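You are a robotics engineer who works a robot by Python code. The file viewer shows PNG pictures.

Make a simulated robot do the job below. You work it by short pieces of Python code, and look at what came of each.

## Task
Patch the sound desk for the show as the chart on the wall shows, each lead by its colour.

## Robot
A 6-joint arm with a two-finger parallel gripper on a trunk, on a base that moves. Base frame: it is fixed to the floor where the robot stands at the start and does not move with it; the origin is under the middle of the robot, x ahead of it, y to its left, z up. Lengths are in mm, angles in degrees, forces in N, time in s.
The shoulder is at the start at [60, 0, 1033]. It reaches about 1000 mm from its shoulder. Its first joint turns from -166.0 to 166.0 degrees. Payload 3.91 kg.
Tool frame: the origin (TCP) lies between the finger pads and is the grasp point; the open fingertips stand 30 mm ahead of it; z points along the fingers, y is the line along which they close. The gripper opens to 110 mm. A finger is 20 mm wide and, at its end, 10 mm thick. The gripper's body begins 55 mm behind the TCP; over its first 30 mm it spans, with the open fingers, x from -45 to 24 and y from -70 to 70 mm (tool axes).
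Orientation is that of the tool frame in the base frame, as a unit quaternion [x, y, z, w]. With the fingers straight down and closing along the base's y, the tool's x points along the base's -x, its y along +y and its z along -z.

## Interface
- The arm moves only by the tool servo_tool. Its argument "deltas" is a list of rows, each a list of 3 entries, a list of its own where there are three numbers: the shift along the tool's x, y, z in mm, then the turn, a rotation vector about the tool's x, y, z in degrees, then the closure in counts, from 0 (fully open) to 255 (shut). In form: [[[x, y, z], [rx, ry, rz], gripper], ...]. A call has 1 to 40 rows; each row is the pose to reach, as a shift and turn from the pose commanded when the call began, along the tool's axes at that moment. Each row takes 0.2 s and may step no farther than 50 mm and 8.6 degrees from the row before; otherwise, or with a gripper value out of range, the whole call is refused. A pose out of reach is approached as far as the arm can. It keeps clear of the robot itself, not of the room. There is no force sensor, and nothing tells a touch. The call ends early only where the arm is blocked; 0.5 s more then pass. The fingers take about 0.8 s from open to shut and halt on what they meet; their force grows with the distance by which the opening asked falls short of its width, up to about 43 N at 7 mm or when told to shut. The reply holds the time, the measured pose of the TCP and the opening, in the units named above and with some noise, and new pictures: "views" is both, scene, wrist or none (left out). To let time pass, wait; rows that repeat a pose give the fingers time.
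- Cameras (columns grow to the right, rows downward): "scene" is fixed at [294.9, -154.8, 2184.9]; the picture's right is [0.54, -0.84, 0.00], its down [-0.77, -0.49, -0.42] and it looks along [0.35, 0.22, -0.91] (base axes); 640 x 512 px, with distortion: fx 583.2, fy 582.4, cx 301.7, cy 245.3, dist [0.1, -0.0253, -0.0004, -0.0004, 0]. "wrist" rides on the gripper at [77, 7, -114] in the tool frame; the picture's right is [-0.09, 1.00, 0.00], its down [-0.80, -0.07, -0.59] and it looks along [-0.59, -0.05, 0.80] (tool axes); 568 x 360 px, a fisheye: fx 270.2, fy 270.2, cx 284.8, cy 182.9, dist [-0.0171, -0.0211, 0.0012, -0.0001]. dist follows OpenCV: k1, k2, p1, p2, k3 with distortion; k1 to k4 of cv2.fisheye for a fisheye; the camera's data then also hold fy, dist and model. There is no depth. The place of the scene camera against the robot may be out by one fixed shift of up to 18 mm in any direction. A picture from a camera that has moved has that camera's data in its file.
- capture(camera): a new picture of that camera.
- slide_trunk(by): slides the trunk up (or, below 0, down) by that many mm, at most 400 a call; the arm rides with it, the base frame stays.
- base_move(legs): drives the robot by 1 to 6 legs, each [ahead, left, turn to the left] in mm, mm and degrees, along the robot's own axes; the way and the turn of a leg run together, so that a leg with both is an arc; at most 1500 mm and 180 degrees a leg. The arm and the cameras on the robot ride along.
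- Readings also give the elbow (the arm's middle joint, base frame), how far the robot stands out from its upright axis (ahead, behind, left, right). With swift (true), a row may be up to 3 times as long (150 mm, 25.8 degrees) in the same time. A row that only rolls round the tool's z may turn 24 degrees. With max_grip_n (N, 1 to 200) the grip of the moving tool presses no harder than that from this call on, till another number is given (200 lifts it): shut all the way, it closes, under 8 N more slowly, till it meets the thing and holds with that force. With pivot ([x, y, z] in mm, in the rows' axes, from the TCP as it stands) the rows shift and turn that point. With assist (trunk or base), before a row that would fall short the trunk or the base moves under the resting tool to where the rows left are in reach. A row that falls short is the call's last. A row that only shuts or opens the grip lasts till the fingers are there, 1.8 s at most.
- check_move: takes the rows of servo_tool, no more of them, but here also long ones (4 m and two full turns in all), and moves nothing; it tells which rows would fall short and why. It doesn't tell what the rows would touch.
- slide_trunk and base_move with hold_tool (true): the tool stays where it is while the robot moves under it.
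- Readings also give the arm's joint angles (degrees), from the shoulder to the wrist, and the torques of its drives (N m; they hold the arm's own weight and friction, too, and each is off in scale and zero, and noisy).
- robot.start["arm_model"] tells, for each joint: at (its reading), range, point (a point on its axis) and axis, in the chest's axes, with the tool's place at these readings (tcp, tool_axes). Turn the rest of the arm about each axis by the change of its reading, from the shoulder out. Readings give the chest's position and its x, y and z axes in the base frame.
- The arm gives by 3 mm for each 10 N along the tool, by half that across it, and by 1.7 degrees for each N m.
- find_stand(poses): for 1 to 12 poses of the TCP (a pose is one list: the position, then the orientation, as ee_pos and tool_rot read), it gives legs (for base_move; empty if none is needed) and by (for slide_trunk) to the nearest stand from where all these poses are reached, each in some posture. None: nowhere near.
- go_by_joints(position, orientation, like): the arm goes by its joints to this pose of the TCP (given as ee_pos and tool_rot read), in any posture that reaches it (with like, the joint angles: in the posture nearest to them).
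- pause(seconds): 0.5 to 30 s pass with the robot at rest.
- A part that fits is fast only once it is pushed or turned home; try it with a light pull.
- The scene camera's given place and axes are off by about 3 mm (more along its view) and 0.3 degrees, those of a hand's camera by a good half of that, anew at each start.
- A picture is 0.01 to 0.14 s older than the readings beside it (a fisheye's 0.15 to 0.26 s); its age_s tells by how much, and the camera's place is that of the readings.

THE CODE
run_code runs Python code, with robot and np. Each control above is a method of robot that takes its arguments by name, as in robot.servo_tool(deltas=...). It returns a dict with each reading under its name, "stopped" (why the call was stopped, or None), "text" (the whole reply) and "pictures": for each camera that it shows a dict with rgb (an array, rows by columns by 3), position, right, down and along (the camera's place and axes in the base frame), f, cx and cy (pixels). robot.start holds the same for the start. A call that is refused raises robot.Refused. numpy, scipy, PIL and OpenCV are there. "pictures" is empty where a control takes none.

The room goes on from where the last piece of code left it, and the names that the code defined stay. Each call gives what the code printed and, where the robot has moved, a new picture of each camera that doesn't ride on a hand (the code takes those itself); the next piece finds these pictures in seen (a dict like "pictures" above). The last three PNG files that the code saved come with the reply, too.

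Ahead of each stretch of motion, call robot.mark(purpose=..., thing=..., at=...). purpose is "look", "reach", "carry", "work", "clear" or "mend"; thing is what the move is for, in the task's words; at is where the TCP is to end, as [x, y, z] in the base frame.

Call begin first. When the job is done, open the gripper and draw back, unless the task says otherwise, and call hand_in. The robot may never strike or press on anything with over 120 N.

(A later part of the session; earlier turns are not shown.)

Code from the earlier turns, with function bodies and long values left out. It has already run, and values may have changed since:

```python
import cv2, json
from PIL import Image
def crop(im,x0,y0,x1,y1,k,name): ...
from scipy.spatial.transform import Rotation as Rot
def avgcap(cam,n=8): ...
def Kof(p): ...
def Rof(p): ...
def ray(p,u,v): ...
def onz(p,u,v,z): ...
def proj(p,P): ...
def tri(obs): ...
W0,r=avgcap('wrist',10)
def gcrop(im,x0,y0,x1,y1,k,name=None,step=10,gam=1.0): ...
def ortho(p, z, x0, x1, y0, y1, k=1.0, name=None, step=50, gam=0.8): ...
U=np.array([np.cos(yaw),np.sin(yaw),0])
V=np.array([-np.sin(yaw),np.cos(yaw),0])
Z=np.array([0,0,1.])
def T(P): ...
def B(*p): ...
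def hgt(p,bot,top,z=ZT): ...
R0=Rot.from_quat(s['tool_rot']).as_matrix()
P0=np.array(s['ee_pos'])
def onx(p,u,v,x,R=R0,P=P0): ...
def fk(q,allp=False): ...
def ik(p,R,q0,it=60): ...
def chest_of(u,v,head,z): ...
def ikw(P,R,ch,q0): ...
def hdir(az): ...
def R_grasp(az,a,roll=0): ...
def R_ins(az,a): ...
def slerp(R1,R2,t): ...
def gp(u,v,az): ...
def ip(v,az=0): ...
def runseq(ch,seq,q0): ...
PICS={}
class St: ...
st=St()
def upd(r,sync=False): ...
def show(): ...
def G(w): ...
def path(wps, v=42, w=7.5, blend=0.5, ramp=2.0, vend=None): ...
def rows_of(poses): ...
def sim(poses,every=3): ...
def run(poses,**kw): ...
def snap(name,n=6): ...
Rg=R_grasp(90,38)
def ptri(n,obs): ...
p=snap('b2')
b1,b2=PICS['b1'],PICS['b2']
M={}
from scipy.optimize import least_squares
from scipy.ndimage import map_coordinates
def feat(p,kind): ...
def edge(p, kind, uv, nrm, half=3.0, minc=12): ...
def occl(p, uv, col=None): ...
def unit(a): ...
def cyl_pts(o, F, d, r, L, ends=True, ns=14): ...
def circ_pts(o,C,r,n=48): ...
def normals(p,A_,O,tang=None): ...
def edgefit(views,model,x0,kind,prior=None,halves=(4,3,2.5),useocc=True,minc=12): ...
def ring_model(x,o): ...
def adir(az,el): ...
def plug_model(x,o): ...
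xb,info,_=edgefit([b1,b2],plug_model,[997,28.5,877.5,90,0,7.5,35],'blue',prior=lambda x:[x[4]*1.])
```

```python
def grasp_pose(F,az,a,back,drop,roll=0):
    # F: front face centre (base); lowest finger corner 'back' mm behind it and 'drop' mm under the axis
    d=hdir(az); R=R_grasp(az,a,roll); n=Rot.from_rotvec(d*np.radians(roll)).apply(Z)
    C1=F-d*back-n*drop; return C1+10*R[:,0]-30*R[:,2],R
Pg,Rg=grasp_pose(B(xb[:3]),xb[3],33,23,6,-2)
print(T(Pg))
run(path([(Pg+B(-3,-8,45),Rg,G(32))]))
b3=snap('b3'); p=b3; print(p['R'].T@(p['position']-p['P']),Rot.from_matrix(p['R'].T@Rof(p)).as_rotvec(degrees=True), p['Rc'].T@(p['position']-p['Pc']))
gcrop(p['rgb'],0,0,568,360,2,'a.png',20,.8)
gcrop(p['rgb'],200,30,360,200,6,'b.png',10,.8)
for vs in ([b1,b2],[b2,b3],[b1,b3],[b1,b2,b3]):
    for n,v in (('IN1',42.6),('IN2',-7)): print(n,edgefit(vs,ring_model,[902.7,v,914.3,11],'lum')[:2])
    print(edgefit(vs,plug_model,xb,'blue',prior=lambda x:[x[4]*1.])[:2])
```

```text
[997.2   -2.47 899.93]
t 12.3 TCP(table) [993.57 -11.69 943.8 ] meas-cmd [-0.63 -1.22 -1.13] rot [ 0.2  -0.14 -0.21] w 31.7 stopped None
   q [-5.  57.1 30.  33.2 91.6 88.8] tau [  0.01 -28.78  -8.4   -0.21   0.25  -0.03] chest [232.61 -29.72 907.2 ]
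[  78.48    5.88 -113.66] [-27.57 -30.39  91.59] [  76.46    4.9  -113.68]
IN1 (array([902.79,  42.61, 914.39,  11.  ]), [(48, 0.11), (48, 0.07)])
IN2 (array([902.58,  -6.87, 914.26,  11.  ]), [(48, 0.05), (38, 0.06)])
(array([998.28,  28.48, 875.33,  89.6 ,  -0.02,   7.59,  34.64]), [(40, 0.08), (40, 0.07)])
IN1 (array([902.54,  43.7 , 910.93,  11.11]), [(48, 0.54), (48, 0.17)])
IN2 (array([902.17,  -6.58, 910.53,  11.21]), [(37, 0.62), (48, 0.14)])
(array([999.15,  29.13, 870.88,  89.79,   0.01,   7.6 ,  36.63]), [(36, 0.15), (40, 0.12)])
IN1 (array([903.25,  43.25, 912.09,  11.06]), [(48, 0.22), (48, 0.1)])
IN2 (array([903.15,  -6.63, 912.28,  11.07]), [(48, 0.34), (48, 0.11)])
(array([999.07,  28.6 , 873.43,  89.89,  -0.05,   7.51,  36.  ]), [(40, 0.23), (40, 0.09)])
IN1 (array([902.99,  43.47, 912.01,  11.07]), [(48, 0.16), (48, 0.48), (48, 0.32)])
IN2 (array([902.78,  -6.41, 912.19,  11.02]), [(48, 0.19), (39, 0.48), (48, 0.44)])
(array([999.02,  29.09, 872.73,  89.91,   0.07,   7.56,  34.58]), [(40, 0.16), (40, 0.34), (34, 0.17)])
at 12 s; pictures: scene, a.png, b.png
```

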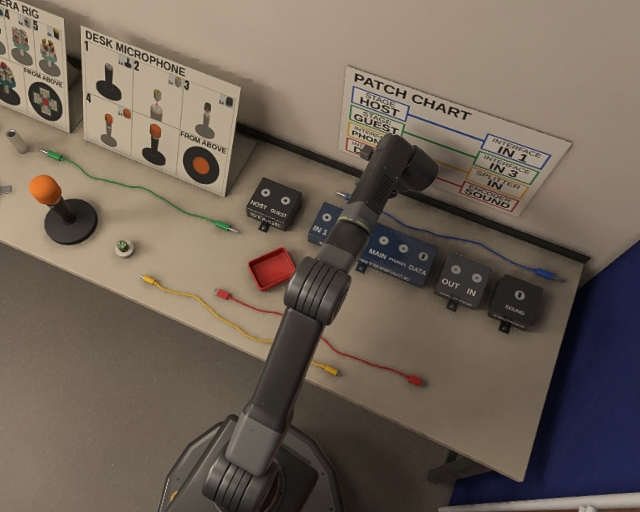

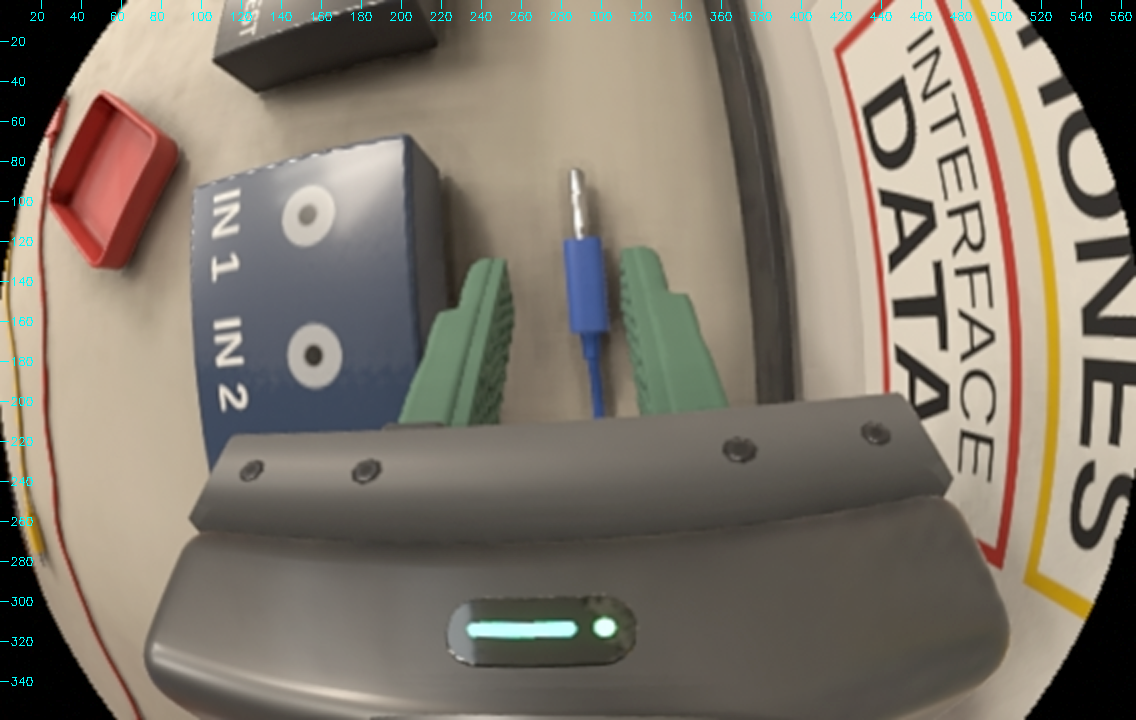

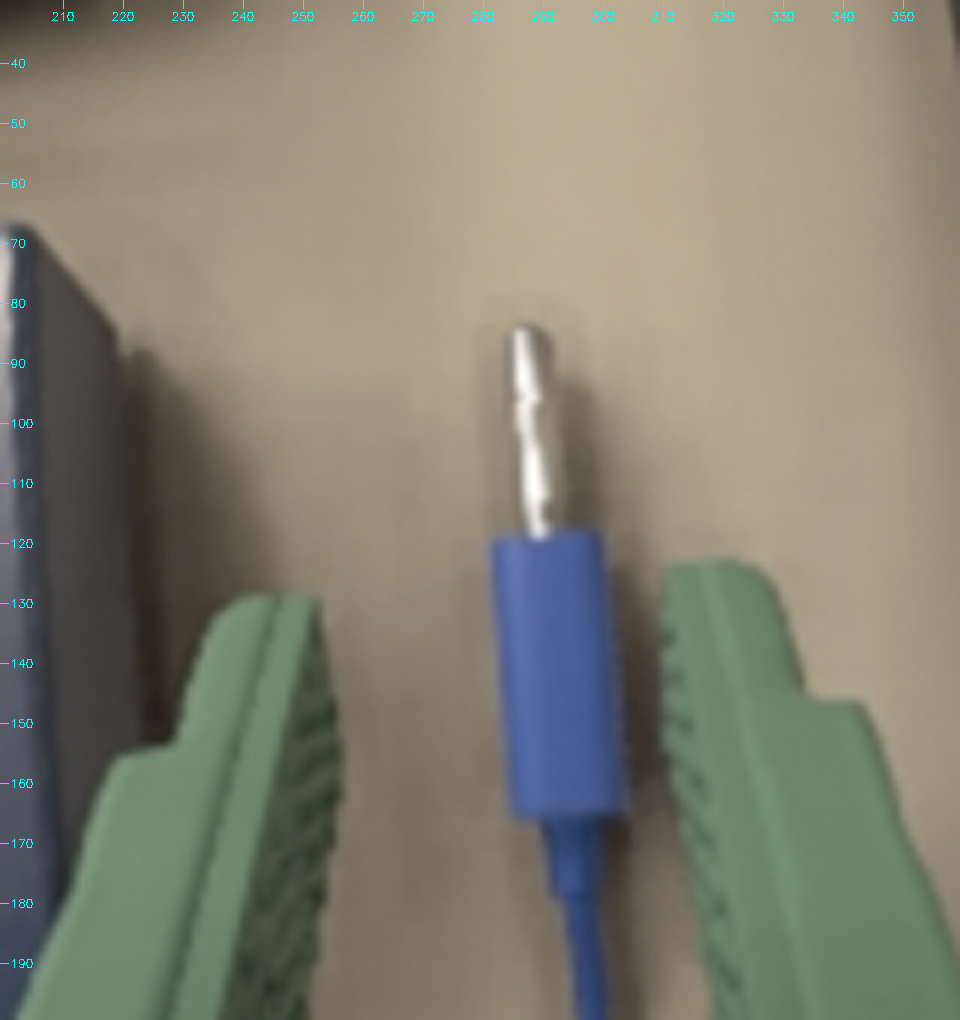

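```python
import time
for i in range(5):
    r=robot.capture(camera='wrist'); p=r['pictures']['wrist']; print(p['position'],p['along']*1000,p['age_s'])
time.sleep(.3)
r=robot.capture(camera='wrist'); p=r['pictures']['wrist']; print(p['position'],p['along']*1000,p['age_s'])
print(b3['position'],b3['along']*1000)
r=robot.check_move(deltas=[[[0,0,0],[0,0,0],st.g]]); print(r)
r=robot.capture(camera='wrist'); p=r['pictures']['wrist']; print(p['position'],p['along']*1000,p['age_s'])
```

```text
[ 986.9  121.6 1082. ] [ -11.6  -59.  -998.2] 0.196
[ 986.9  121.6 1082. ] [ -11.6  -59.  -998.2] 0.196
[ 986.9  121.6 1082. ] [ -11.6  -59.  -998.2] 0.196
[ 986.9  121.6 1082. ] [ -11.6  -59.  -998.2] 0.196
[ 986.9  121.6 1082. ] [ -11.6  -59.  -998.2] 0.196
[ 986.9  121.6 1082. ] [ -11.6  -59.  -998.2] 0.196
[ 986.9  121.6 1082. ] [ -11.6  -59.  -998.2]
{'stopped': None, 'text': 'every row is in reach', 'every row is in reach': '', 'pictures': {}}
[ 986.9  121.6 1082. ] [ -11.6  -59.  -998.2] 0.196
at 12 s; pictures: scene
```

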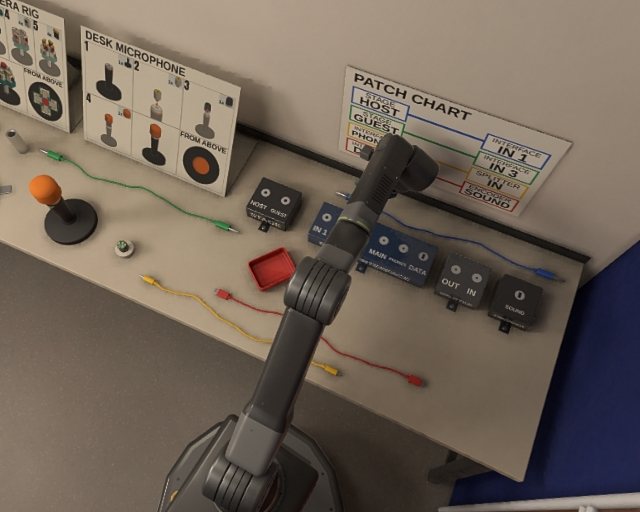

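```python
a=gcrop(W0['rgb'],170,115,215,175,10,None,10,.8); b=gcrop(W0['rgb'],360,105,405,165,10,None,10,.8); c=gcrop(b3['rgb'],225,115,270,175,10,None,10,.8); d=gcrop(b3['rgb'],295,110,340,170,10,None,10,.8)
Image.fromarray(np.hstack([a,b,c,d])).save('a.png')
W0['P']=P0;W0['R']=R0;W0['w']=109.9; PICS['w0']=W0
def he():
    t=np.mean([p['R'].T@(p['position']-p['P']) for p in PICS.values()],0); R=Rot.from_matrix([p['R'].T@Rof(p) for p in PICS.values()]).mean().as_matrix(); return t,R
XT,XR=he(); print(XT,XR)
gcrop(b3['rgb'],90,0,230,220,5,'b.png',10,.8)
gcrop(b3['rgb'],340,0,568,300,4,'c.png',10,.8)
```

```text
[  78.38    6.32 -114.53] [[-0.09 -0.8  -0.59]
 [ 1.   -0.07 -0.05]
 [ 0.   -0.6   0.8 ]]
at 12 s; pictures: a.png, b.png, c.png
```

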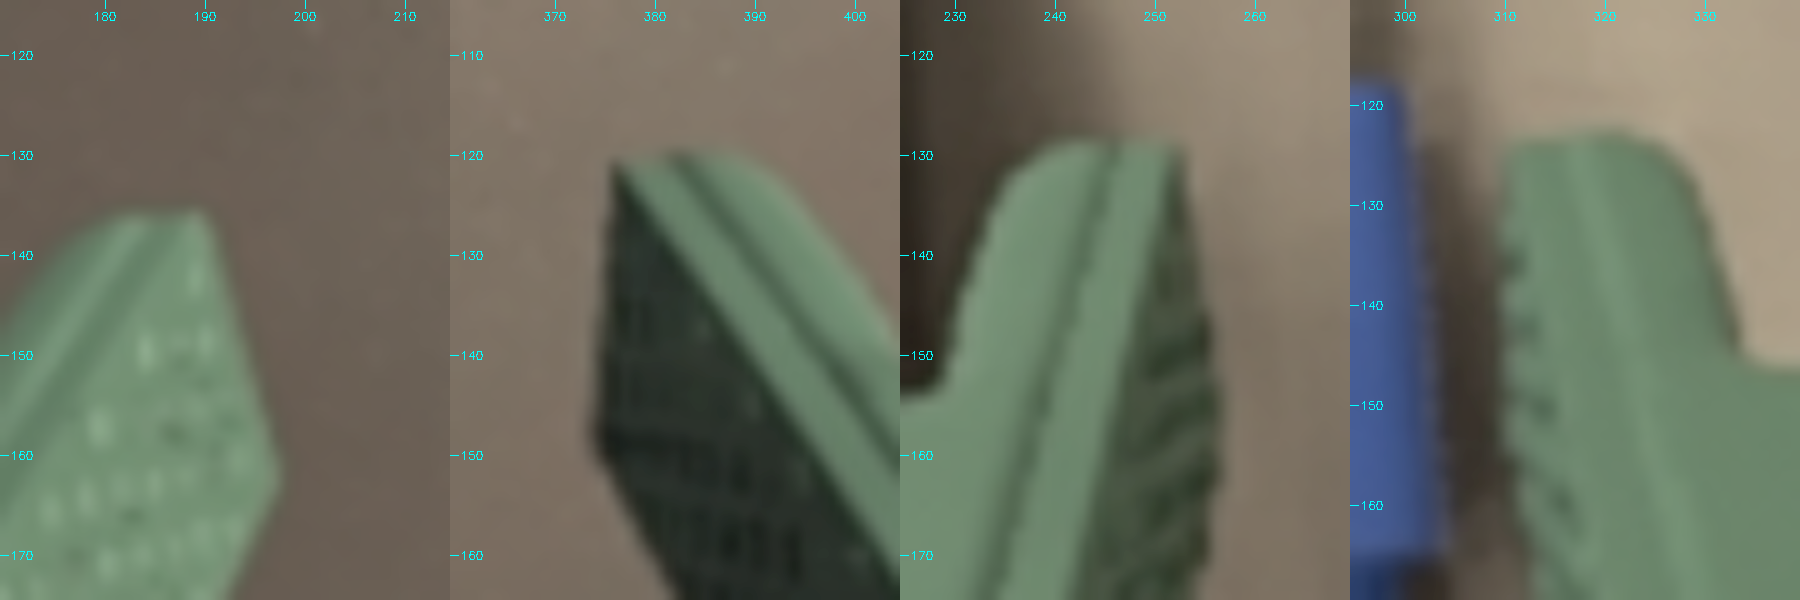

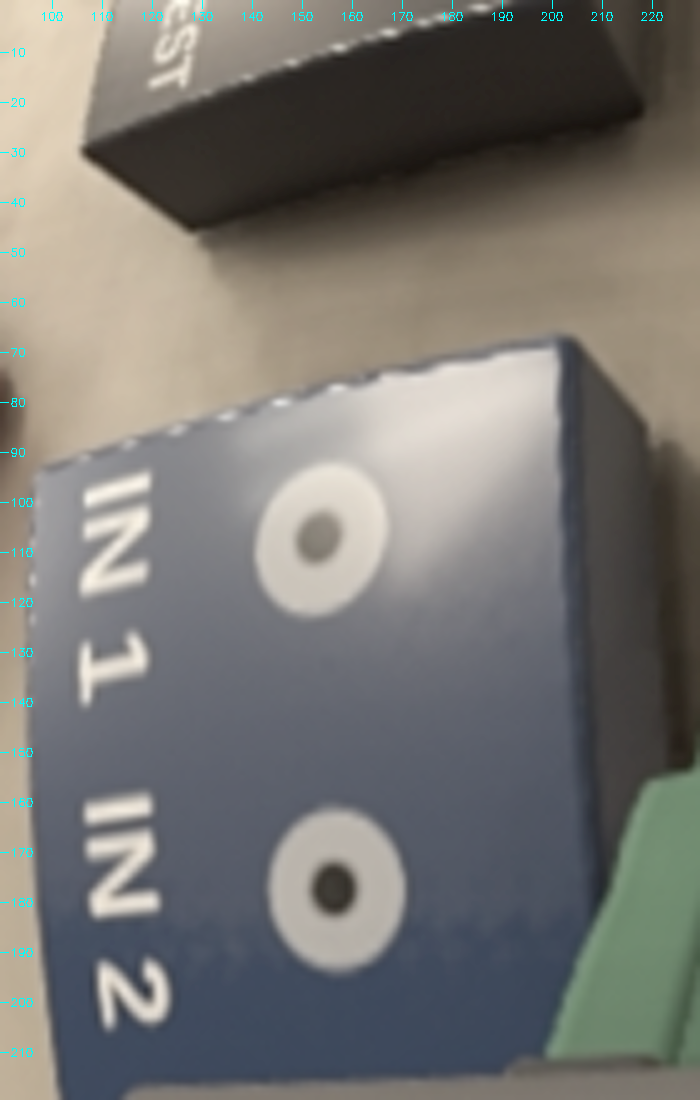

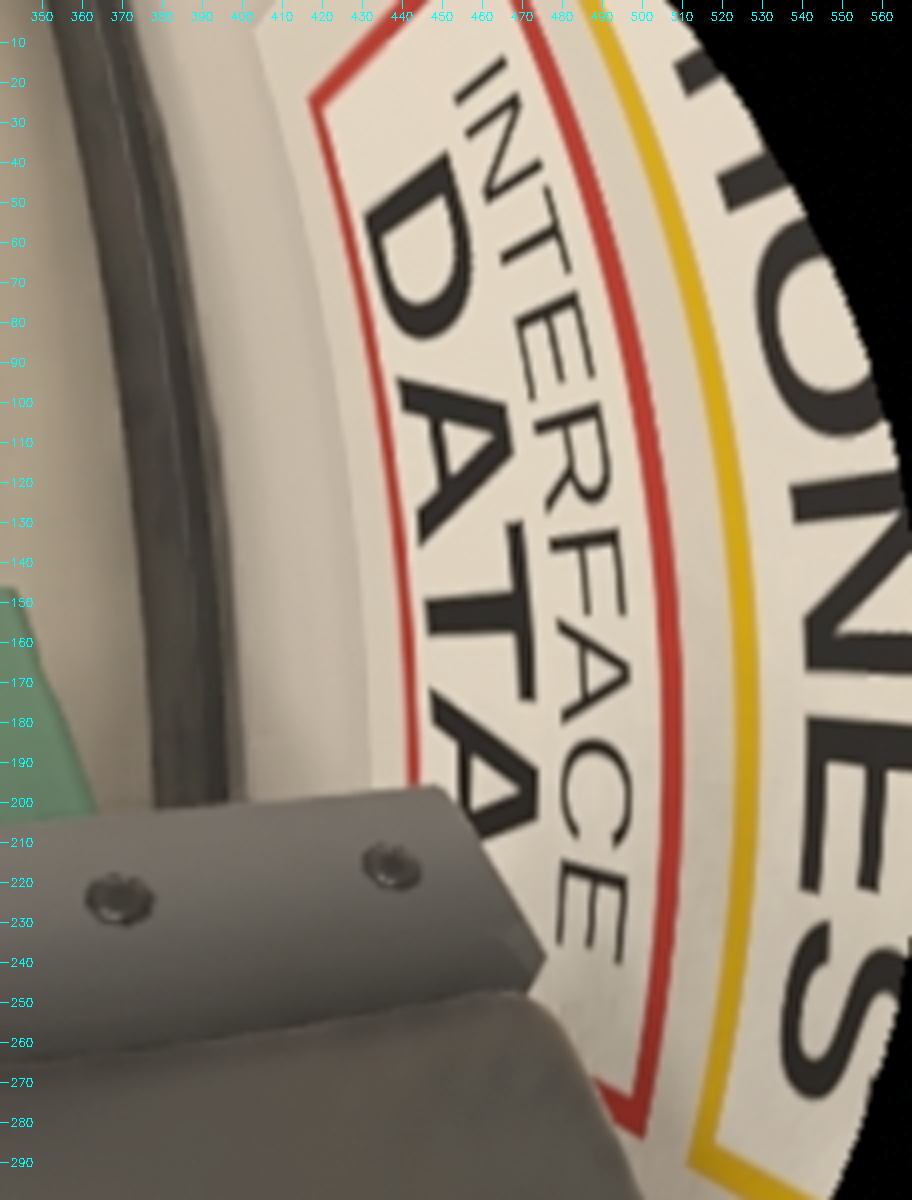

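```python
def campic(p,o,Rc):
    q={k:p[k] for k in ('f','fy','cx','cy','dist','model')}; q['position']=o; q['right'],q['down'],q['along']=Rc.T; return q
FO=[((10,-55,30),(190.2,135.3)),((-10,-55,30),(197.8,162.5)),((10,55,30),(375.7,120.3)),((-10,55,30),(373.5,149)),
    ((10,-16,30),(252.8,128.7)),((-10,-16,30),(256.8,157)),((10,16,30),(310,124)),((-10,16,30),(309.8,153)),
    ((10,-20.1,30),(244.7,129.7)),((10,20.1,30),(317.7,123.2))]
def fres(x):
    q=campic(W0,XT+x[:3],Rot.from_rotvec(x[3:6],degrees=True).as_matrix()@XR)
    return np.r_[(proj(q,[a for a,b in FO])-np.array([b for a,b in FO])).ravel()/.4,x[:3]/1.5,x[3:6]/.2]
so=least_squares(fres,np.zeros(6)); print(so.x,XT+so.x[:3]); print(fres(so.x)[:20].reshape(-1,2).T*.4)
HE=so.x.copy()
def tool_meas(p):
    # mean of the two noisy readings of the tool's pose
    R2=Rof(p)@XR.T; R=slerp(p['R'],R2,.5); P2=p['position']-R@XT
    return (p['P']+P2)/2,R
for n in ('b1','b2','b3'):
    p=PICS[n]; P,R=tool_meas(p); print(n,T(P-p['Pc']),T(Rot.from_matrix(R@p['Rc'].T).as_rotvec(degrees=True)),'| ee',T(p['P']-p['Pc']),'cam',T(p['position']-p['Rc']@XT-p['Pc']))
```

```text
[-4.71  1.33  4.91 -0.05 -0.28 -0.02] [  73.67    7.64 -109.62]
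[[-0.44  0.05 -0.2  -0.49  0.19  1.02 -0.82  0.78  1.26 -1.31]
 [ 0.03  0.6  -0.01  0.85 -0.68  0.64 -0.58  0.63 -0.98 -0.24]]
b1 [ 1.15 -1.12 -0.75] [-0.06  0.1  -0.01] | ee [ 0.64 -1.29 -0.5 ] cam [ 1.91 -0.8  -1.01]
b2 [-0.66  0.23 -1.88] [0.14 0.18 0.15] | ee [-0.35  0.34 -2.  ] cam [-0.52 -0.19 -1.81]
b3 [-0.94 -0.95 -1.47] [ 0.18 -0.05 -0.25] | ee [-0.63 -1.22 -1.13] cam [-1.36 -1.13 -1.8 ]
at 12 s; pictures: none, as the robot has not moved
```

```python
def fres(x):
    q=campic(W0,XT+x[:3],Rot.from_rotvec(x[3:6],degrees=True).as_matrix()@XR)
    P=np.array([a for a,b in FO],float); P[:,1]+=np.sign(P[:,1])*np.r_[[x[6]]*4,[x[7]]*4,[x[8]]*2]/2
    return np.r_[(proj(q,P)-np.array([b for a,b in FO])).ravel()/.4,(XR.T@x[:3])/[1.7,1.7,4],x[3:6]/.2,x[6:]/.4]
so=least_squares(fres,np.zeros(9)); print(so.x,XT+so.x[:3]); print(fres(so.x)[:20].reshape(-1,2).T*.4)
HE=so.x[:6].copy()
def cam_of(P,R,he=None):
    he=HE if he is None else he
    return P+R@(XT+he[:3]),R@Rot.from_rotvec(he[3:6],degrees=True).as_matrix()@XR
def setpose(p,P,R):
    p['Pt'],p['Rt']=P,R; o,Rc=cam_of(P,R); p['position']=o; p['right'],p['down'],p['along']=Rc.T
def prep(p):
    if 'Pm' not in p:
        p['given']=(np.array(p['position']),Rof(p)); p['Pm'],p['Rm']=tool_meas(p)
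    setpose(p,p['Pm'],p['Rm']); return p
for p in PICS.values(): prep(p)
_snap=snap
def snap(name,n=6): return prep(_snap(name,n))
def rectify(p,O,e1,e2,n1,n2,k):
    a,b=np.meshgrid(np.arange(n1)/k,np.arange(n2)/k); P=O+a[...,None]*e1+b[...,None]*e2
    uv=proj(p,P.reshape(-1,3)); bad=occl(p,uv)|(uv[:,0]<3)|(uv[:,0]>564)|(uv[:,1]<3)|(uv[:,1]>356)|(np.hypot(uv[:,0]-284.8,uv[:,1]-182.9)>272)
    uv=uv.reshape(n2,n1,2).astype(np.float32)
    return cv2.remap(feat(p,'lum'),uv[...,0],uv[...,1],cv2.INTER_CUBIC),bad.reshape(n2,n1)
def track(views,O,e1,e2,L1,L2,k=2.,win=14,srch=8,maxn=40,blur=1.5):
    n1,n2=int(L1*k),int(L2*k); I=[];Bd=[]
    for p in views:
        im,bad=rectify(p,O,e1,e2,n1,n2,k); im=cv2.GaussianBlur(im,(0,0),blur); im=im-cv2.GaussianBlur(im,(0,0),6); I.append(im)
        bad=bad.astype(np.uint8); bad[:2]=1;bad[-2:]=1;bad[:,:2]=1;bad[:,-2:]=1; Bd.append(cv2.dilate(bad,np.ones((2*(win+srch)+1,)*2,np.uint8))>0)
    out=[]; used=np.zeros((n2,n1),np.uint8)
    for i0 in np.argsort([b.sum() for b in Bd])[:2]:
        cs=cv2.goodFeaturesToTrack(I[i0],maxn,.08,12,mask=((~Bd[i0])&(used==0)).astype(np.uint8),blockSize=9)
        for c in ([] if cs is None else cs.reshape(-1,2).round().astype(int)):
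            x,y=c; t=I[i0][y-win:y+win+1,x-win:x+win+1]
            if t.std()<4: continue
            ob=[]
            for j,p in enumerate(views):
                if Bd[j][y,x]: continue
                m=cv2.matchTemplate(I[j][y-win-srch:y+win+srch+1,x-win-srch:x+win+srch+1],t,cv2.TM_CCOEFF_NORMED); b,a=np.unravel_index(m.argmax(),m.shape)
                if m.max()<.9 or min(a,b)==0 or max(a,b)==2*srch: continue
                w=m[b-1:b+2,a-1:a+2].astype(float); g=np.array([w[1,2]-w[1,0],w[2,1]-w[0,1]])/2; hxy=(w[2,2]+w[0,0]-w[0,2]-w[2,0])/4
                H=np.array([[w[1,2]+w[1,0]-2*w[1,1],hxy],[hxy,w[2,1]+w[0,1]-2*w[1,1]]]); d=-np.linalg.solve(H,g)
                if np.abs(d).max()>1: continue
                ob.append((p,proj(p,O+e1*(x+a-srch+d[0])/k+e2*(y+b-srch+d[1])/k)[0]))
            if len(ob)>1: out.append((O+e1*x/k+e2*y/k,ob)); cv2.circle(used,(int(x),int(y)),12,1,-1)
    return out
for n,v in (('IN1',42.6),('IN2',-7)): print(n,edgefit([b1,b2,b3],ring_model,[902.7,v,906,11],'lum')[:2])
print(edgefit([b1,b2,b3],plug_model,[999,29,866,90,0,7.5,35],'blue',prior=lambda x:[x[4]*1.])[:2])
for n,o in M.items(): ptri(n,o)
```

```text
[-4.67  1.43  4.42 -0.03 -0.22 -0.    0.29  0.35  0.99] [  73.71    7.75 -110.11]
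[[-0.4   0.06 -0.23 -0.5  -0.04  0.8  -0.61  0.98  0.51 -0.56]
 [ 0.05  0.55  0.    0.8  -0.64  0.61 -0.58  0.57 -0.89 -0.27]]
IN1 (array([904.41,  41.89, 904.51,  11.12]), [(48, 0.1), (48, 0.49), (48, 0.74)])
IN2 (array([904.12,  -8.19, 905.05,  11.14]), [(48, 0.12), (38, 0.29), (46, 1.07)])
(array([1001.48,   28.45,  862.86,   89.92,    0.04,    7.66,   35.09]), [(40, 0.14), (40, 0.34), (32, 0.15)])
IN1 [904.18  41.94 905.92] [array([-0.03, -0.16]), array([0.05, 0.21])]
IN2 [903.99  -7.93 906.04] [array([-0.06, -0.14]), array([0.08, 0.19])]
box rl [943.22  66.11 902.85] [array([-0.02, -0.19]), array([0.04, 0.26])]
box fl [846.18  63.93 907.63] [array([-0.09, -0.68]), array([0.15, 0.87])]
tip [1000.05   57.58  866.86] [array([-0.07, -0.3 ]), array([0.11, 0.41])]
bfront [999.59  27.72 871.18] [array([0.07, 0.17]), array([-0.1 , -0.23])]
brear [1000.38   -7.39  865.85] [array([-0.13, -0.23]), array([0.18, 0.31])]
chart rb [1074.8   -60.48  951.16] [array([0.1 , 0.03]), array([-0.15, -0.06])]
chart lb [1077.84   70.09  946.97] [array([ 0.06, -0.2 ]), array([-0.09,  0.29])]
chart rt [1074.08  -60.18 1004.91] [array([-0.05,  0.01]), array([ 0.08, -0.01])]
stage br [943.39 125.61 864.71] [array([-0.  , -0.08]), array([0. , 0.1])]
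stage bf [846.18 129.64 859.84] [array([0.01, 0.17]), array([-0.02, -0.21])]
screw [955.35 -82.85 869.52] [array([-0.13, -0.16]), array([0.18, 0.22])]
at 12 s; pictures: none, as the robot has not moved
```

```python
from scipy.sparse import lil_matrix
def BA(views,models,tracks,extra=None,freehe=True,halves=(4,2.5,2.5),sp=.4,sr=.07,verbose=True):
    # models: name -> dict(fn,x,kind,views); tracks: [(X,[(pic,uv)],sigma)]; extra(m, X) -> residuals
    global HE
    vid={id(p):i for i,p in enumerate(views)}; nv=len(views); names=list(models); off={}; k=9+6*nv
    for n in names: off[n]=k; k+=len(models[n]['x'])
    kt=k; x=np.r_[HE,HEW,np.concatenate([np.r_[p['Pt']-p['Pm'],Rot.from_matrix(p['Rt']@p['Rm'].T).as_rotvec(degrees=True)] for p in views]),np.concatenate([models[n]['x'] for n in names]+[t[0] for t in tracks])]
    he0=HE.copy()
    def pose(x,i): d=x[9+6*i:15+6*i]; p=views[i]; return p['Pm']+d[:3],Rot.from_rotvec(d[3:],degrees=True).as_matrix()@p['Rm']
    def mx(x,n): return x[off[n]:off[n]+len(models[n]['x'])]
    TO=[[] for _ in views]
    for j,t in enumerate(tracks):
        for p,uv in t[1]:
            if id(p) in vid: TO[vid[id(p)]].append((j,uv[0],uv[1],t[2] if len(t)>2 else .15))
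    TO=[np.array(a).reshape(-1,4) for a in TO]
    for h in halves:
        E=[]
        for n in names:
            m=models[n]
            for p in m['views']:
                uv,nr=normals(p,*m['fn'](mx(x,n),p['position'])); e=edge(p,m['kind'],uv,nr,h); ok=~np.isnan(e)&~occl(p,uv)
                if 'mask' in m: ok&=m['mask'](p,uv)
                if ok.sum()>=8: E.append((n,vid[id(p)],ok,(uv+np.nan_to_num(e)[:,None]*nr)[ok],nr[ok]))
        def blocks(x):
            cams=[campic(views[i],*cam_of(*pose(x,i),x[:6])) for i in range(nv)]; X=x[kt:].reshape(-1,3); out=[]
            out.append((fres(x[:9]) if freehe else np.r_[(x[:6]-he0)/.003,x[6:9]-HEW],list(range(9))))
            for i in range(nv):
                vi=list(range(9+6*i,15+6*i)); out.append((x[vi]/np.r_[[sp]*3,[sr]*3],vi))
            for n,i,ok,t,nr in E:
                out.append((((proj(cams[i],models[n]['fn'](mx(x,n),cams[i]['position'])[0][ok])-t)*nr).sum(1)/.25,list(range(6))+list(range(9+6*i,15+6*i))+list(range(off[n],off[n]+len(models[n]['x'])))))
            for i in range(nv):
                if len(TO[i]): j=TO[i][:,0].astype(int); out.append((((proj(cams[i],X[j])-TO[i][:,1:3])/TO[i][:,3:4]).ravel(),('T',i,j)))
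            if extra: out.append((np.array(extra({n:mx(x,n) for n in names}),float),list(range(9+6*nv,kt))))
            return out
        bl=blocks(x); Sp=lil_matrix((sum(len(b[0]) for b in bl),len(x)),dtype=int); r0=0
        for r,c in bl:
            if isinstance(c,tuple):
                for a,j in enumerate(c[2]): Sp[r0+2*a:r0+2*a+2,list(range(6))+list(range(9+6*c[1],15+6*c[1]))+[kt+3*j,kt+3*j+1,kt+3*j+2]]=1
            else: Sp[r0:r0+len(r),c]=1
            r0+=len(r)
        f=lambda x:np.concatenate([b[0] for b in blocks(x)])
        rob=np.concatenate([np.full(len(b[0]),nv<i<len(bl)-(1 if extra else 0)) for i,b in enumerate(bl)])
        from scipy.optimize._numdiff import approx_derivative,group_columns
        Sp=Sp.tocsr(); gr=group_columns(Sp)
        for it in range(4):
            r=f(x); J=approx_derivative(f,x,method='2-point',abs_step=1e-4,f0=r,sparsity=(Sp,gr)).toarray(); wt=np.where(rob,1/(1+(r/1.5)**2),1)
            H=J.T@(J*wt[:,None])+1e-6*np.eye(len(x)); x=x-np.linalg.solve(H,J.T@(wt*r))
        HE=x[:6].copy(); HEW[:]=x[6:9]
        for i,p in enumerate(views): setpose(p,*pose(x,i))
    sd=np.sqrt(np.diag(np.linalg.inv(H))); bl=blocks(x)
    for n in names: models[n]['x']=mx(x,n).copy()
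    if verbose:
        print('HE',HE,'sd',sd[:6])
        for i in range(nv): print(' view',i,T(x[9+6*i:12+6*i]),T(x[12+6*i:15+6*i]))
        for n in names: print(n,models[n]['x'],'sd',sd[off[n]:off[n]+len(models[n]['x'])],[(e[1],len(e[3]),round(float(np.median(np.abs(b[0])))*.25,2)) for e,b in zip(E,bl[1+nv:]) if e[0]==n])
        print('tracks',[(len(b[0])//2,round(float(np.median(np.abs(b[0]))),2)) for b in bl if isinstance(b[1],tuple)])
    return x[kt:].reshape(-1,3)
HEW=so.x[6:].copy()
vs=[b1,b2,b3]
trb=track(vs,B(840,70,905),U,-V,105,140); trw=track(vs,B(1077,90,935),-V,Z,180,110,k=1.5,srch=10)
print(len(trb),len(trw))
man=[(tri([(p,u,v) for p,u,v in o])[0],[(p,np.array((u,v))) for p,u,v in o],.5) for o in ([(b1,335.5,19),(b2,283,19.5),(b3,218.3,22)],[(b1,270.7,22),(b2,204,31),(b3,128,46)])]
MD={'IN1':dict(fn=ring_model,x=np.array([904.3,42,905,11]),kind='lum',views=vs),'IN2':dict(fn=ring_model,x=np.array([904.1,-8,905,11]),kind='lum',views=vs),
    'plug':dict(fn=plug_model,x=np.array([1001.4,28.4,863,90,0,7.6,35]),kind='blue',views=vs)}
X=BA(vs,MD,trb+trw+man,extra=lambda m:[m['plug'][4]/.3,(m['IN1'][2]-m['IN2'][2])/.05])
X=T(X); print('box top',X[:len(trb),2].round(1)); print('wall',X[len(trb):-2,0].round(1)); print(X[-2:])
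```

```text
17 38
HE [-4.36  0.89  4.43 -0.22 -0.32 -0.04] sd [0.37 0.35 0.53 0.11 0.11 0.1 ]
 view 0 [ 0.13 -0.05  0.1 ] [ 0.03 -0.   -0.06]
 view 1 [ 0.43 -0.4  -0.13] [-0.04 -0.01 -0.01]
 view 2 [-0.55  0.46  0.03] [-0.01 -0.01  0.03]
IN1 [905.15  41.17 905.79  11.04] sd [0.33 0.43 0.88 0.04] [(0, 48, 0.12), (1, 48, 0.05), (2, 48, 0.08)]
IN2 [904.79  -8.63 905.8   11.07] sd [0.3  0.34 0.88 0.04] [(0, 48, 0.06), (1, 38, 0.06), (2, 48, 0.05)]
plug [1001.07   26.3   867.57   89.76   -0.1     7.54   35.06] sd [0.4  0.43 1.   0.2  0.29 0.04 0.15] [(0, 40, 0.13), (1, 40, 0.1), (2, 38, 0.09)]
tracks [(57, 0.1), (56, 0.07), (36, 0.07)]
box top [905.3 905.8 905.9 905.9 905.8 905.7 905.5 905.9 905.9 905.6 905.9 905.5 905.9 906.2 905.8 906.  905.5]
wall [1075.8 1076.5 1075.6 1075.4 1074.9 1075.4 1075.6 1076.1 1075.5 1075.6 1075.6 1075.2 1075.5 1075.7 1075.6 1075.6 1075.7 1075.4 1075.5 1075.7 1075.2 1075.4
 1075.6 1075.2 1075.5 1075.4 1075.6 1074.9 1075.6 1075.7 1075.5 1075.6 1076.4 1075.6 1076.7 1075.6 1075.6 1075.6]
[[944.86 127.17 861.94]
 [847.76 127.53 861.02]]
at 12 s; pictures: none, as the robot has not moved
```

```python
ZT=860.; ZB=905.3
def sync(p): st.Pc,st.Rc=p['Pt'].copy(),p['Rt'].copy()
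sync(b3); xb=MD['plug']['x']
Pg,Rg=grasp_pose(B(xb[:3]),xb[3],33,23,6,-2); print(T(Pg))
run(path([(Pg+B(0,-2,15),Rg,None,25),(Pg,Rg,None,14)]))
b4=snap('b4'); 
gcrop(b4['rgb'],0,0,568,360,2,'a.png',20,.8)
vs=[b1,b2,b3,b4]
for m in MD.values(): m['views']=vs
trb=track(vs,B(840,70,905.5),U,-V,105,140); trw=track(vs,B(1075.6,90,935),-V,Z,180,110,k=1.5,srch=10)
X=BA(vs,MD,trb+trw+man,extra=lambda m:[m['plug'][4]/.3,(m['IN1'][2]-m['IN2'][2])/.05,(np.linalg.norm(m['IN1'][:3]-m['IN2'][:3])-50)/.05])
print('true-target',T(b4['Pt']-Pg),T(Rot.from_matrix(b4['Rt']@Rg.T).as_rotvec(degrees=True)))
xb=MD['plug']['x']; print('front in tool',b4['Rt'].T@(B(xb[:3])-b4['Pt']),b4['Rt'].T@adir(xb[3],xb[4]))
print('corners',[T(b4['Pt']+b4['Rt']@np.array([-10,y,30])) for y in (-16,16)])
```

```text
[1000.09   -4.65  892.16]
t 14.2 TCP(table) [1001.36   -3.13  892.3 ] meas-cmd [1.27 1.52 0.14] rot [ 0.06 -0.09  0.07] w 31.7 stopped None
   q [-5.6 60.3 31.8 33.2 87.4 86.2] tau [  0.38 -29.61  -8.23  -0.22   0.29  -0.09] chest [232.61 -29.72 907.2 ]
HE [-4.49  0.85  4.28 -0.25 -0.26 -0.01] sd [0.33 0.3  0.52 0.09 0.09 0.1 ]
 view 0 [-0.02 -0.26  0.01] [-0.01 -0.03 -0.06]
 view 1 [ 0.65 -0.45 -0.42] [-0.07 -0.03 -0.01]
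 view 2 [-0.09  0.59 -0.43] [-0.02 -0.    0.02]
 view 3 [-0.55  0.11  0.85] [0.09 0.04 0.01]
IN1 [905.34  41.59 904.75  11.08] sd [0.26 0.27 0.65 0.02] [(0, 48, 0.12), (1, 48, 0.06), (2, 48, 0.08), (3, 48, 0.05)]
IN2 [904.92  -8.43 904.78  11.12] sd [0.24 0.26 0.65 0.02] [(0, 48, 0.06), (1, 38, 0.07), (2, 48, 0.06), (3, 41, 0.06)]
plug [1001.54   26.52  866.9    89.61   -0.17    7.54   35.52] sd [0.27 0.28 0.71 0.17 0.28 0.02 0.12] [(0, 40, 0.19), (1, 40, 0.1), (2, 38, 0.13), (3, 38, 0.2)]
tracks [(54, 0.12), (52, 0.08), (35, 0.1), (14, 0.25)]
true-target [0.49 0.56 0.89] [ 0.18 -0.03  0.13]
front in tool [11.3  -0.02 38.65] [0.84 0.   0.55]
corners [array([985.69,   3.99, 861.92]), array([1017.67,    3.92,  863.06])]
at 14 s; pictures: scene, a.png
```

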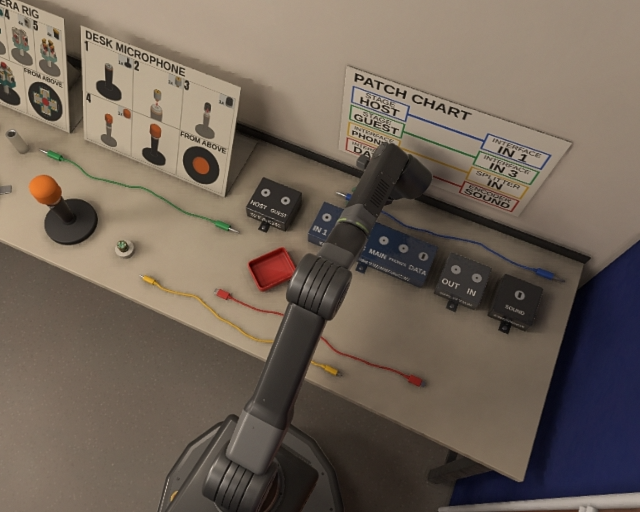

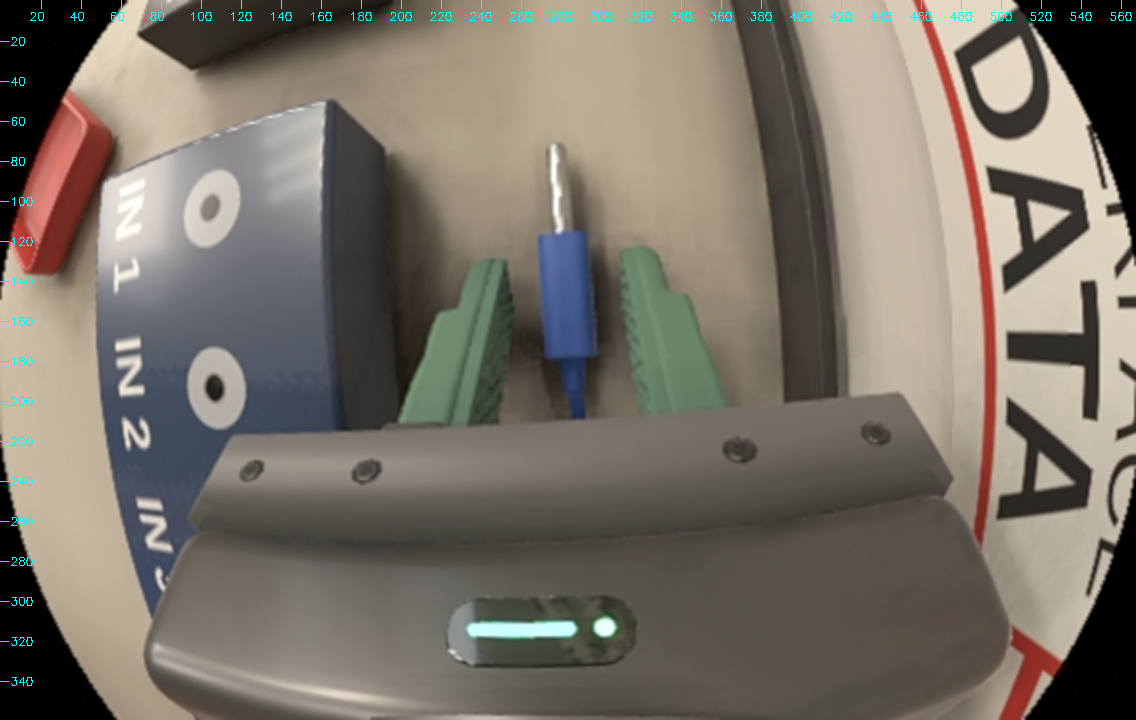

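```python
sync(b4); Pn=st.Pc+B(0,0,-1.5)
run([(Pn,st.Rc,st.g),(Pn,st.Rc,255)])
b5=snap('b5')
def toolpic(p):
    q=campic(p,*cam_of(np.zeros(3),np.eye(3))); q['rgb']=p['rgb']; return q
def hand_model(x,o):
    # in the tool frame: front centre, angle from x toward z, sideways angle, radius, length
    d=np.array([np.cos(np.radians(x[3]))*np.cos(np.radians(x[4])),np.sin(np.radians(x[4])),np.sin(np.radians(x[3]))*np.cos(np.radians(x[4]))])
    return cyl_pts(o,np.array(x[:3]),d,x[5],x[6])
a=gcrop(b4['rgb'],235,55,335,215,6,None,10,.8); b=gcrop(b5['rgb'],235,55,335,215,6,None,10,.8)
Image.fromarray(np.hstack([a,b])).save('a.png')
```

```text
t 15.4 TCP(table) [1001.71   -5.09  890.2 ] meas-cmd [ 1.13 -1.   -1.35] rot [-0.03  0.01 -0.03] w 13.9 stopped None
   q [-5.6 60.5 31.6 33.2 87.5 86.2] tau [ -0.56 -29.85  -7.7   -0.32   0.18  -0.04] chest [232.51 -29.7  907.2 ]
at 15 s; pictures: scene, a.png
```

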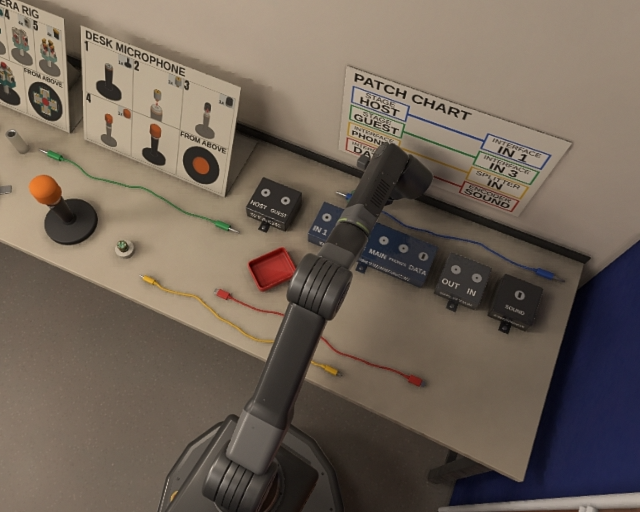

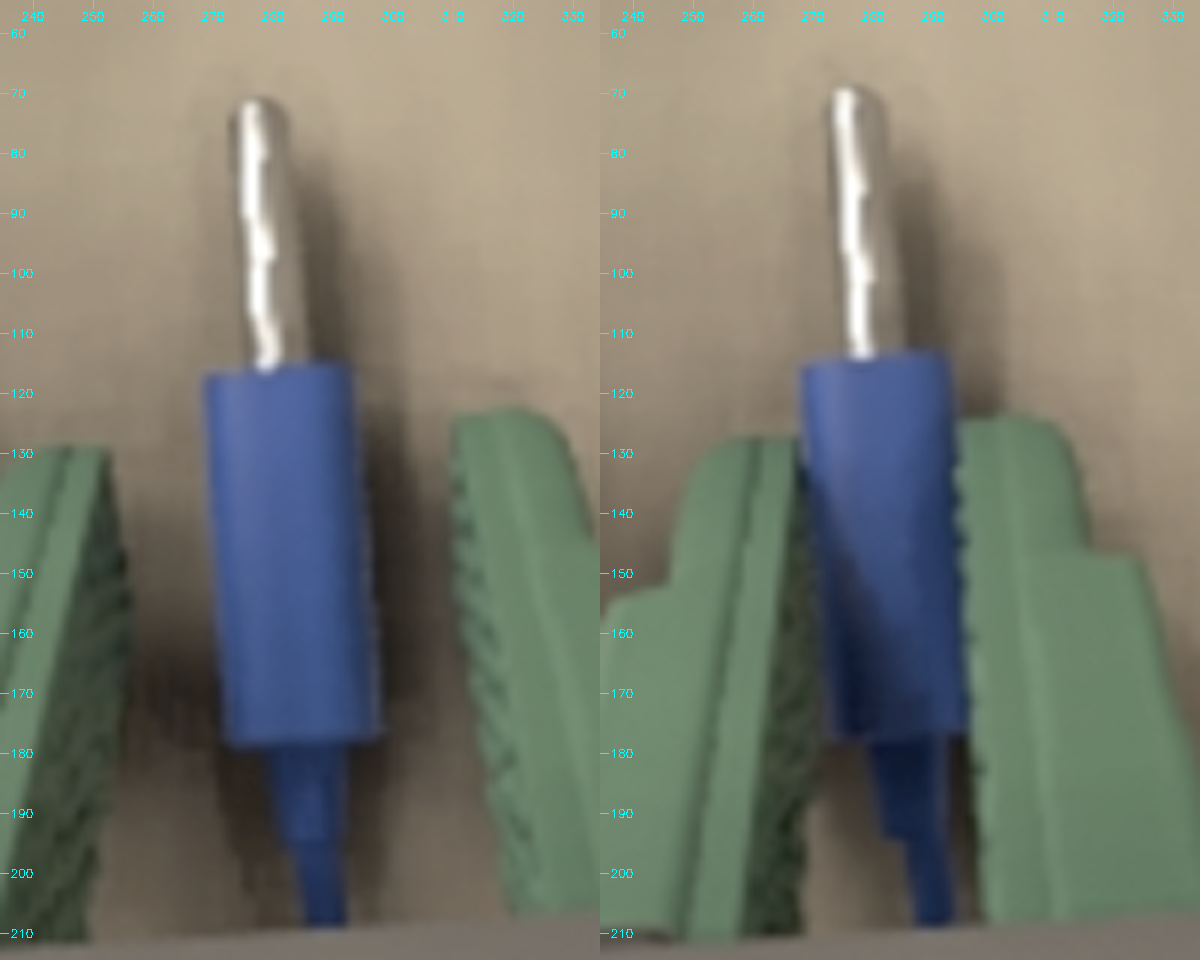

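```python
vs=[b1,b2,b3,b4,b5]
MD['IN1']['views']=vs; MD['IN2']['views']=vs; MD['plug']['views']=vs[:4]
trb=track(vs,B(840,70,904.8),U,-V,105,140); trw=track(vs,B(1075.6,90,935),-V,Z,180,110,k=1.5,srch=10)
X=BA(vs,MD,trb+trw+man,extra=lambda m:[m['plug'][4]/.3,(m['IN1'][2]-m['IN2'][2])/.05,(np.linalg.norm(m['IN1'][:3]-m['IN2'][:3])-50)/.05],halves=(3,2.5))
xb=MD['plug']['x']; Fh=b5['Rt'].T@(B(xb[:3])-b5['Pt']); dh=b5['Rt'].T@adir(xb[3],0); print('in hand',Fh,dh,np.degrees(np.arctan2(dh[2],dh[0])))
def along_axis(q,F,d,uv):
    r=ray(q,*uv); o=q['position']; A_=np.array([d,-r]).T; t=np.linalg.lstsq(A_,o-F,rcond=None)[0]; return t[0],(o+r*t[1])-(F+d*t[0])
q5=toolpic(b5); print('tip',along_axis(q5,Fh,dh,(277,68.7)))
print('outline',proj(q5,[Fh,Fh-dh*35.3]))
def boxpts(x0,x1,y0,y1,z0,z1,n=4): return np.array(np.meshgrid(np.linspace(x0,x1,n),np.linspace(y0,y1,2*n),np.linspace(z0,z1,n))).reshape(3,-1).T
aa=np.arange(12)*np.pi/6
HP={'body':boxpts(-45,24,-68,68,-85,-55),'back':boxpts(-45,35,-70,70,-135,-85),'cam':boxpts(55,105,-15,30,-145,-98),
    'wrist':np.array([[48*np.cos(a),48*np.sin(a),z] for a in aa for z in (-140,-205,-255)]),'fing':np.r_[boxpts(-10,10,-24,24,0,30,3),boxpts(-12,12,-32,32,-55,0,3)]}
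OB={'table':(531,1075,-565,1500,800,859.5),'wall':(1075,1300,-900,1500,0,2500),'upstand':(1068,1080,-565,1500,800,885),'blue wall':(300,1300,-900,-605,0,2500),
    'stage':(846,944,127,238,860,905),'iface':(846,943,-236,67,860,905),'split':(846,944,-365,-262,860,905),'enc':(846,944,-490,-388,860,905),
    'sign':(865,1060,305,740,860,1130),'tray':(685,815,40,170,860,892),'mic':(580,712,565,700,860,1070),'cactus':(600,660,435,490,860,905)}
def clear(poses,extra=None,lim=25):
    best={}
    for i,ps in enumerate(poses):
        for hn,hp in list(HP.items())+([('plug',extra)] if extra is not None else []):
            W=T(ps[0]+hp@ps[1].T)
            for on,b in OB.items():
                lo=np.array(b[0::2]); hi=np.array(b[1::2]); dd=np.maximum(lo-W,W-hi); d=(np.linalg.norm(np.maximum(dd,0),axis=1)+np.minimum(dd.max(1),0)).min()
                if d<lim and d<best.get((hn,on),(999,))[0]: best[(hn,on)]=(round(float(d),1),i)
    print('clear',best)
def R_vert(az,dh):
    # tool orientation with the held plug's axis straight down, hand pointing along az
    y=unit(np.array([0,1.,0])-dh*dh[1]); f=np.cross(dh,y); h=hdir(az)
    return np.array([-Z,np.cross(Z,h),np.cross(-Z,np.cross(Z,h))]).T@np.array([dh,y,f])
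def at_F(Fw,R,Fh): return B(Fw)-R@Fh
sync(b5); Rv=R_vert(0,dh); print(T(Rv.T),T(R_ins(0,33).T))
R1=slerp(st.Rc,Rv,.04); R2=slerp(st.Rc,Rv,.33)
ps1=path([(at_F((994,35,915),R1,Fh),R1,None,30),(at_F((985,110,955),R2,Fh),R2)]); sim(ps1); plugp=np.array([Fh+dh*t for t in (30,0,-35)]); clear(ps1,plugp)
```

```text
HE [-4.54  0.89  4.23 -0.25 -0.23  0.01] sd [0.32 0.27 0.52 0.09 0.08 0.09]
 view 0 [ 0.09 -0.24 -0.1 ] [-0.02 -0.04 -0.08]
 view 1 [ 0.82 -0.43 -0.56] [-0.08 -0.05 -0.02]
 view 2 [ 0.12  0.66 -0.58] [-0.03 -0.03  0.02]
 view 3 [-0.33  0.17  0.66] [ 0.09  0.03 -0.01]
 view 4 [-0.71 -0.17  0.56] [0.04 0.08 0.03]
IN1 [905.54  41.69 904.54  11.09] sd [0.23 0.25 0.63 0.02] [(0, 48, 0.12), (1, 48, 0.07), (2, 48, 0.08), (3, 48, 0.05), (4, 48, 0.06)]
IN2 [905.1   -8.34 904.57  11.12] sd [0.21 0.24 0.63 0.02] [(0, 48, 0.05), (1, 38, 0.07), (2, 48, 0.05), (3, 41, 0.05), (4, 46, 0.06)]
plug [1001.79   26.58  866.69   89.57   -0.2     7.54   35.77] sd [0.24 0.25 0.68 0.16 0.28 0.02 0.11] [(0, 40, 0.21), (1, 40, 0.11), (2, 40, 0.13), (3, 38, 0.2)]
tracks [(56, 0.14), (53, 0.09), (36, 0.1), (13, 0.15), (12, 0.12)]
in hand [12.77  0.2  37.94] [0.84 0.01 0.55] 33.21934153405299
tip (np.float64(30.092454315572716), array([ 0.01, -0.36, -0.01]))
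outline [[280.96 115.76]
 [285.2  175.42]]
[[-0.55 -0.   -0.84]
 [-0.    1.   -0.01]
 [ 0.84 -0.   -0.55]] [[-0.54 -0.   -0.84]
 [-0.    1.    0.  ]
 [ 0.84  0.   -0.54]]
   0 [1000.   -4.  898.] [-6. 60. 32. 33. 88. 86.] e0.0
   3 [991.  23. 952.] [-10.  54.  34.  26.  87.  83.] e0.0
   6 [984.  74. 980.] [-18.  49.  39.  14.  78.  75.] e0.0
   8 [982.  90. 990.] [-21.  47.  41.  10.  75.  73.] e0.0
clear {('body', 'wall'): (7.9, 0), ('body', 'iface'): (12.1, 0), ('back', 'wall'): (6.8, 0), ('fing', 'table'): (6.9, 0), ('fing', 'iface'): (22.9, 1), ('plug', 'table'): (13.4, 0)}
at 15 s; pictures: none, as the robot has not moved
```

```python
robot.mark(purpose='carry',thing='blue lead, plug to stage HOST',at=at_F((906,209,905),Rv,Fh).round().tolist())
run(ps1)
b6=snap('b6')
gcrop(b6['rgb'],0,0,568,360,2,'a.png',20,.8)
a=gcrop(b5['rgb'],235,55,335,215,6,None,10,.8); b=gcrop(b6['rgb'],235,55,335,215,6,None,10,.8)
Image.fromarray(np.hstack([a,b])).save('b.png')
```

```text
t 18.1 TCP(table) [982.82  90.49 987.3 ] meas-cmd [ 0.53  0.15 -2.46] rot [-0.23  0.18  0.13] w 13.9 stopped None
   q [-20.5  47.8  40.4   9.7  75.8  72.9] tau [ -0.27 -27.29  -8.4   -0.75  -0.17  -0.08] chest [232.38 -29.18 907.2 ]
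at 18 s; pictures: scene, a.png, b.png
```

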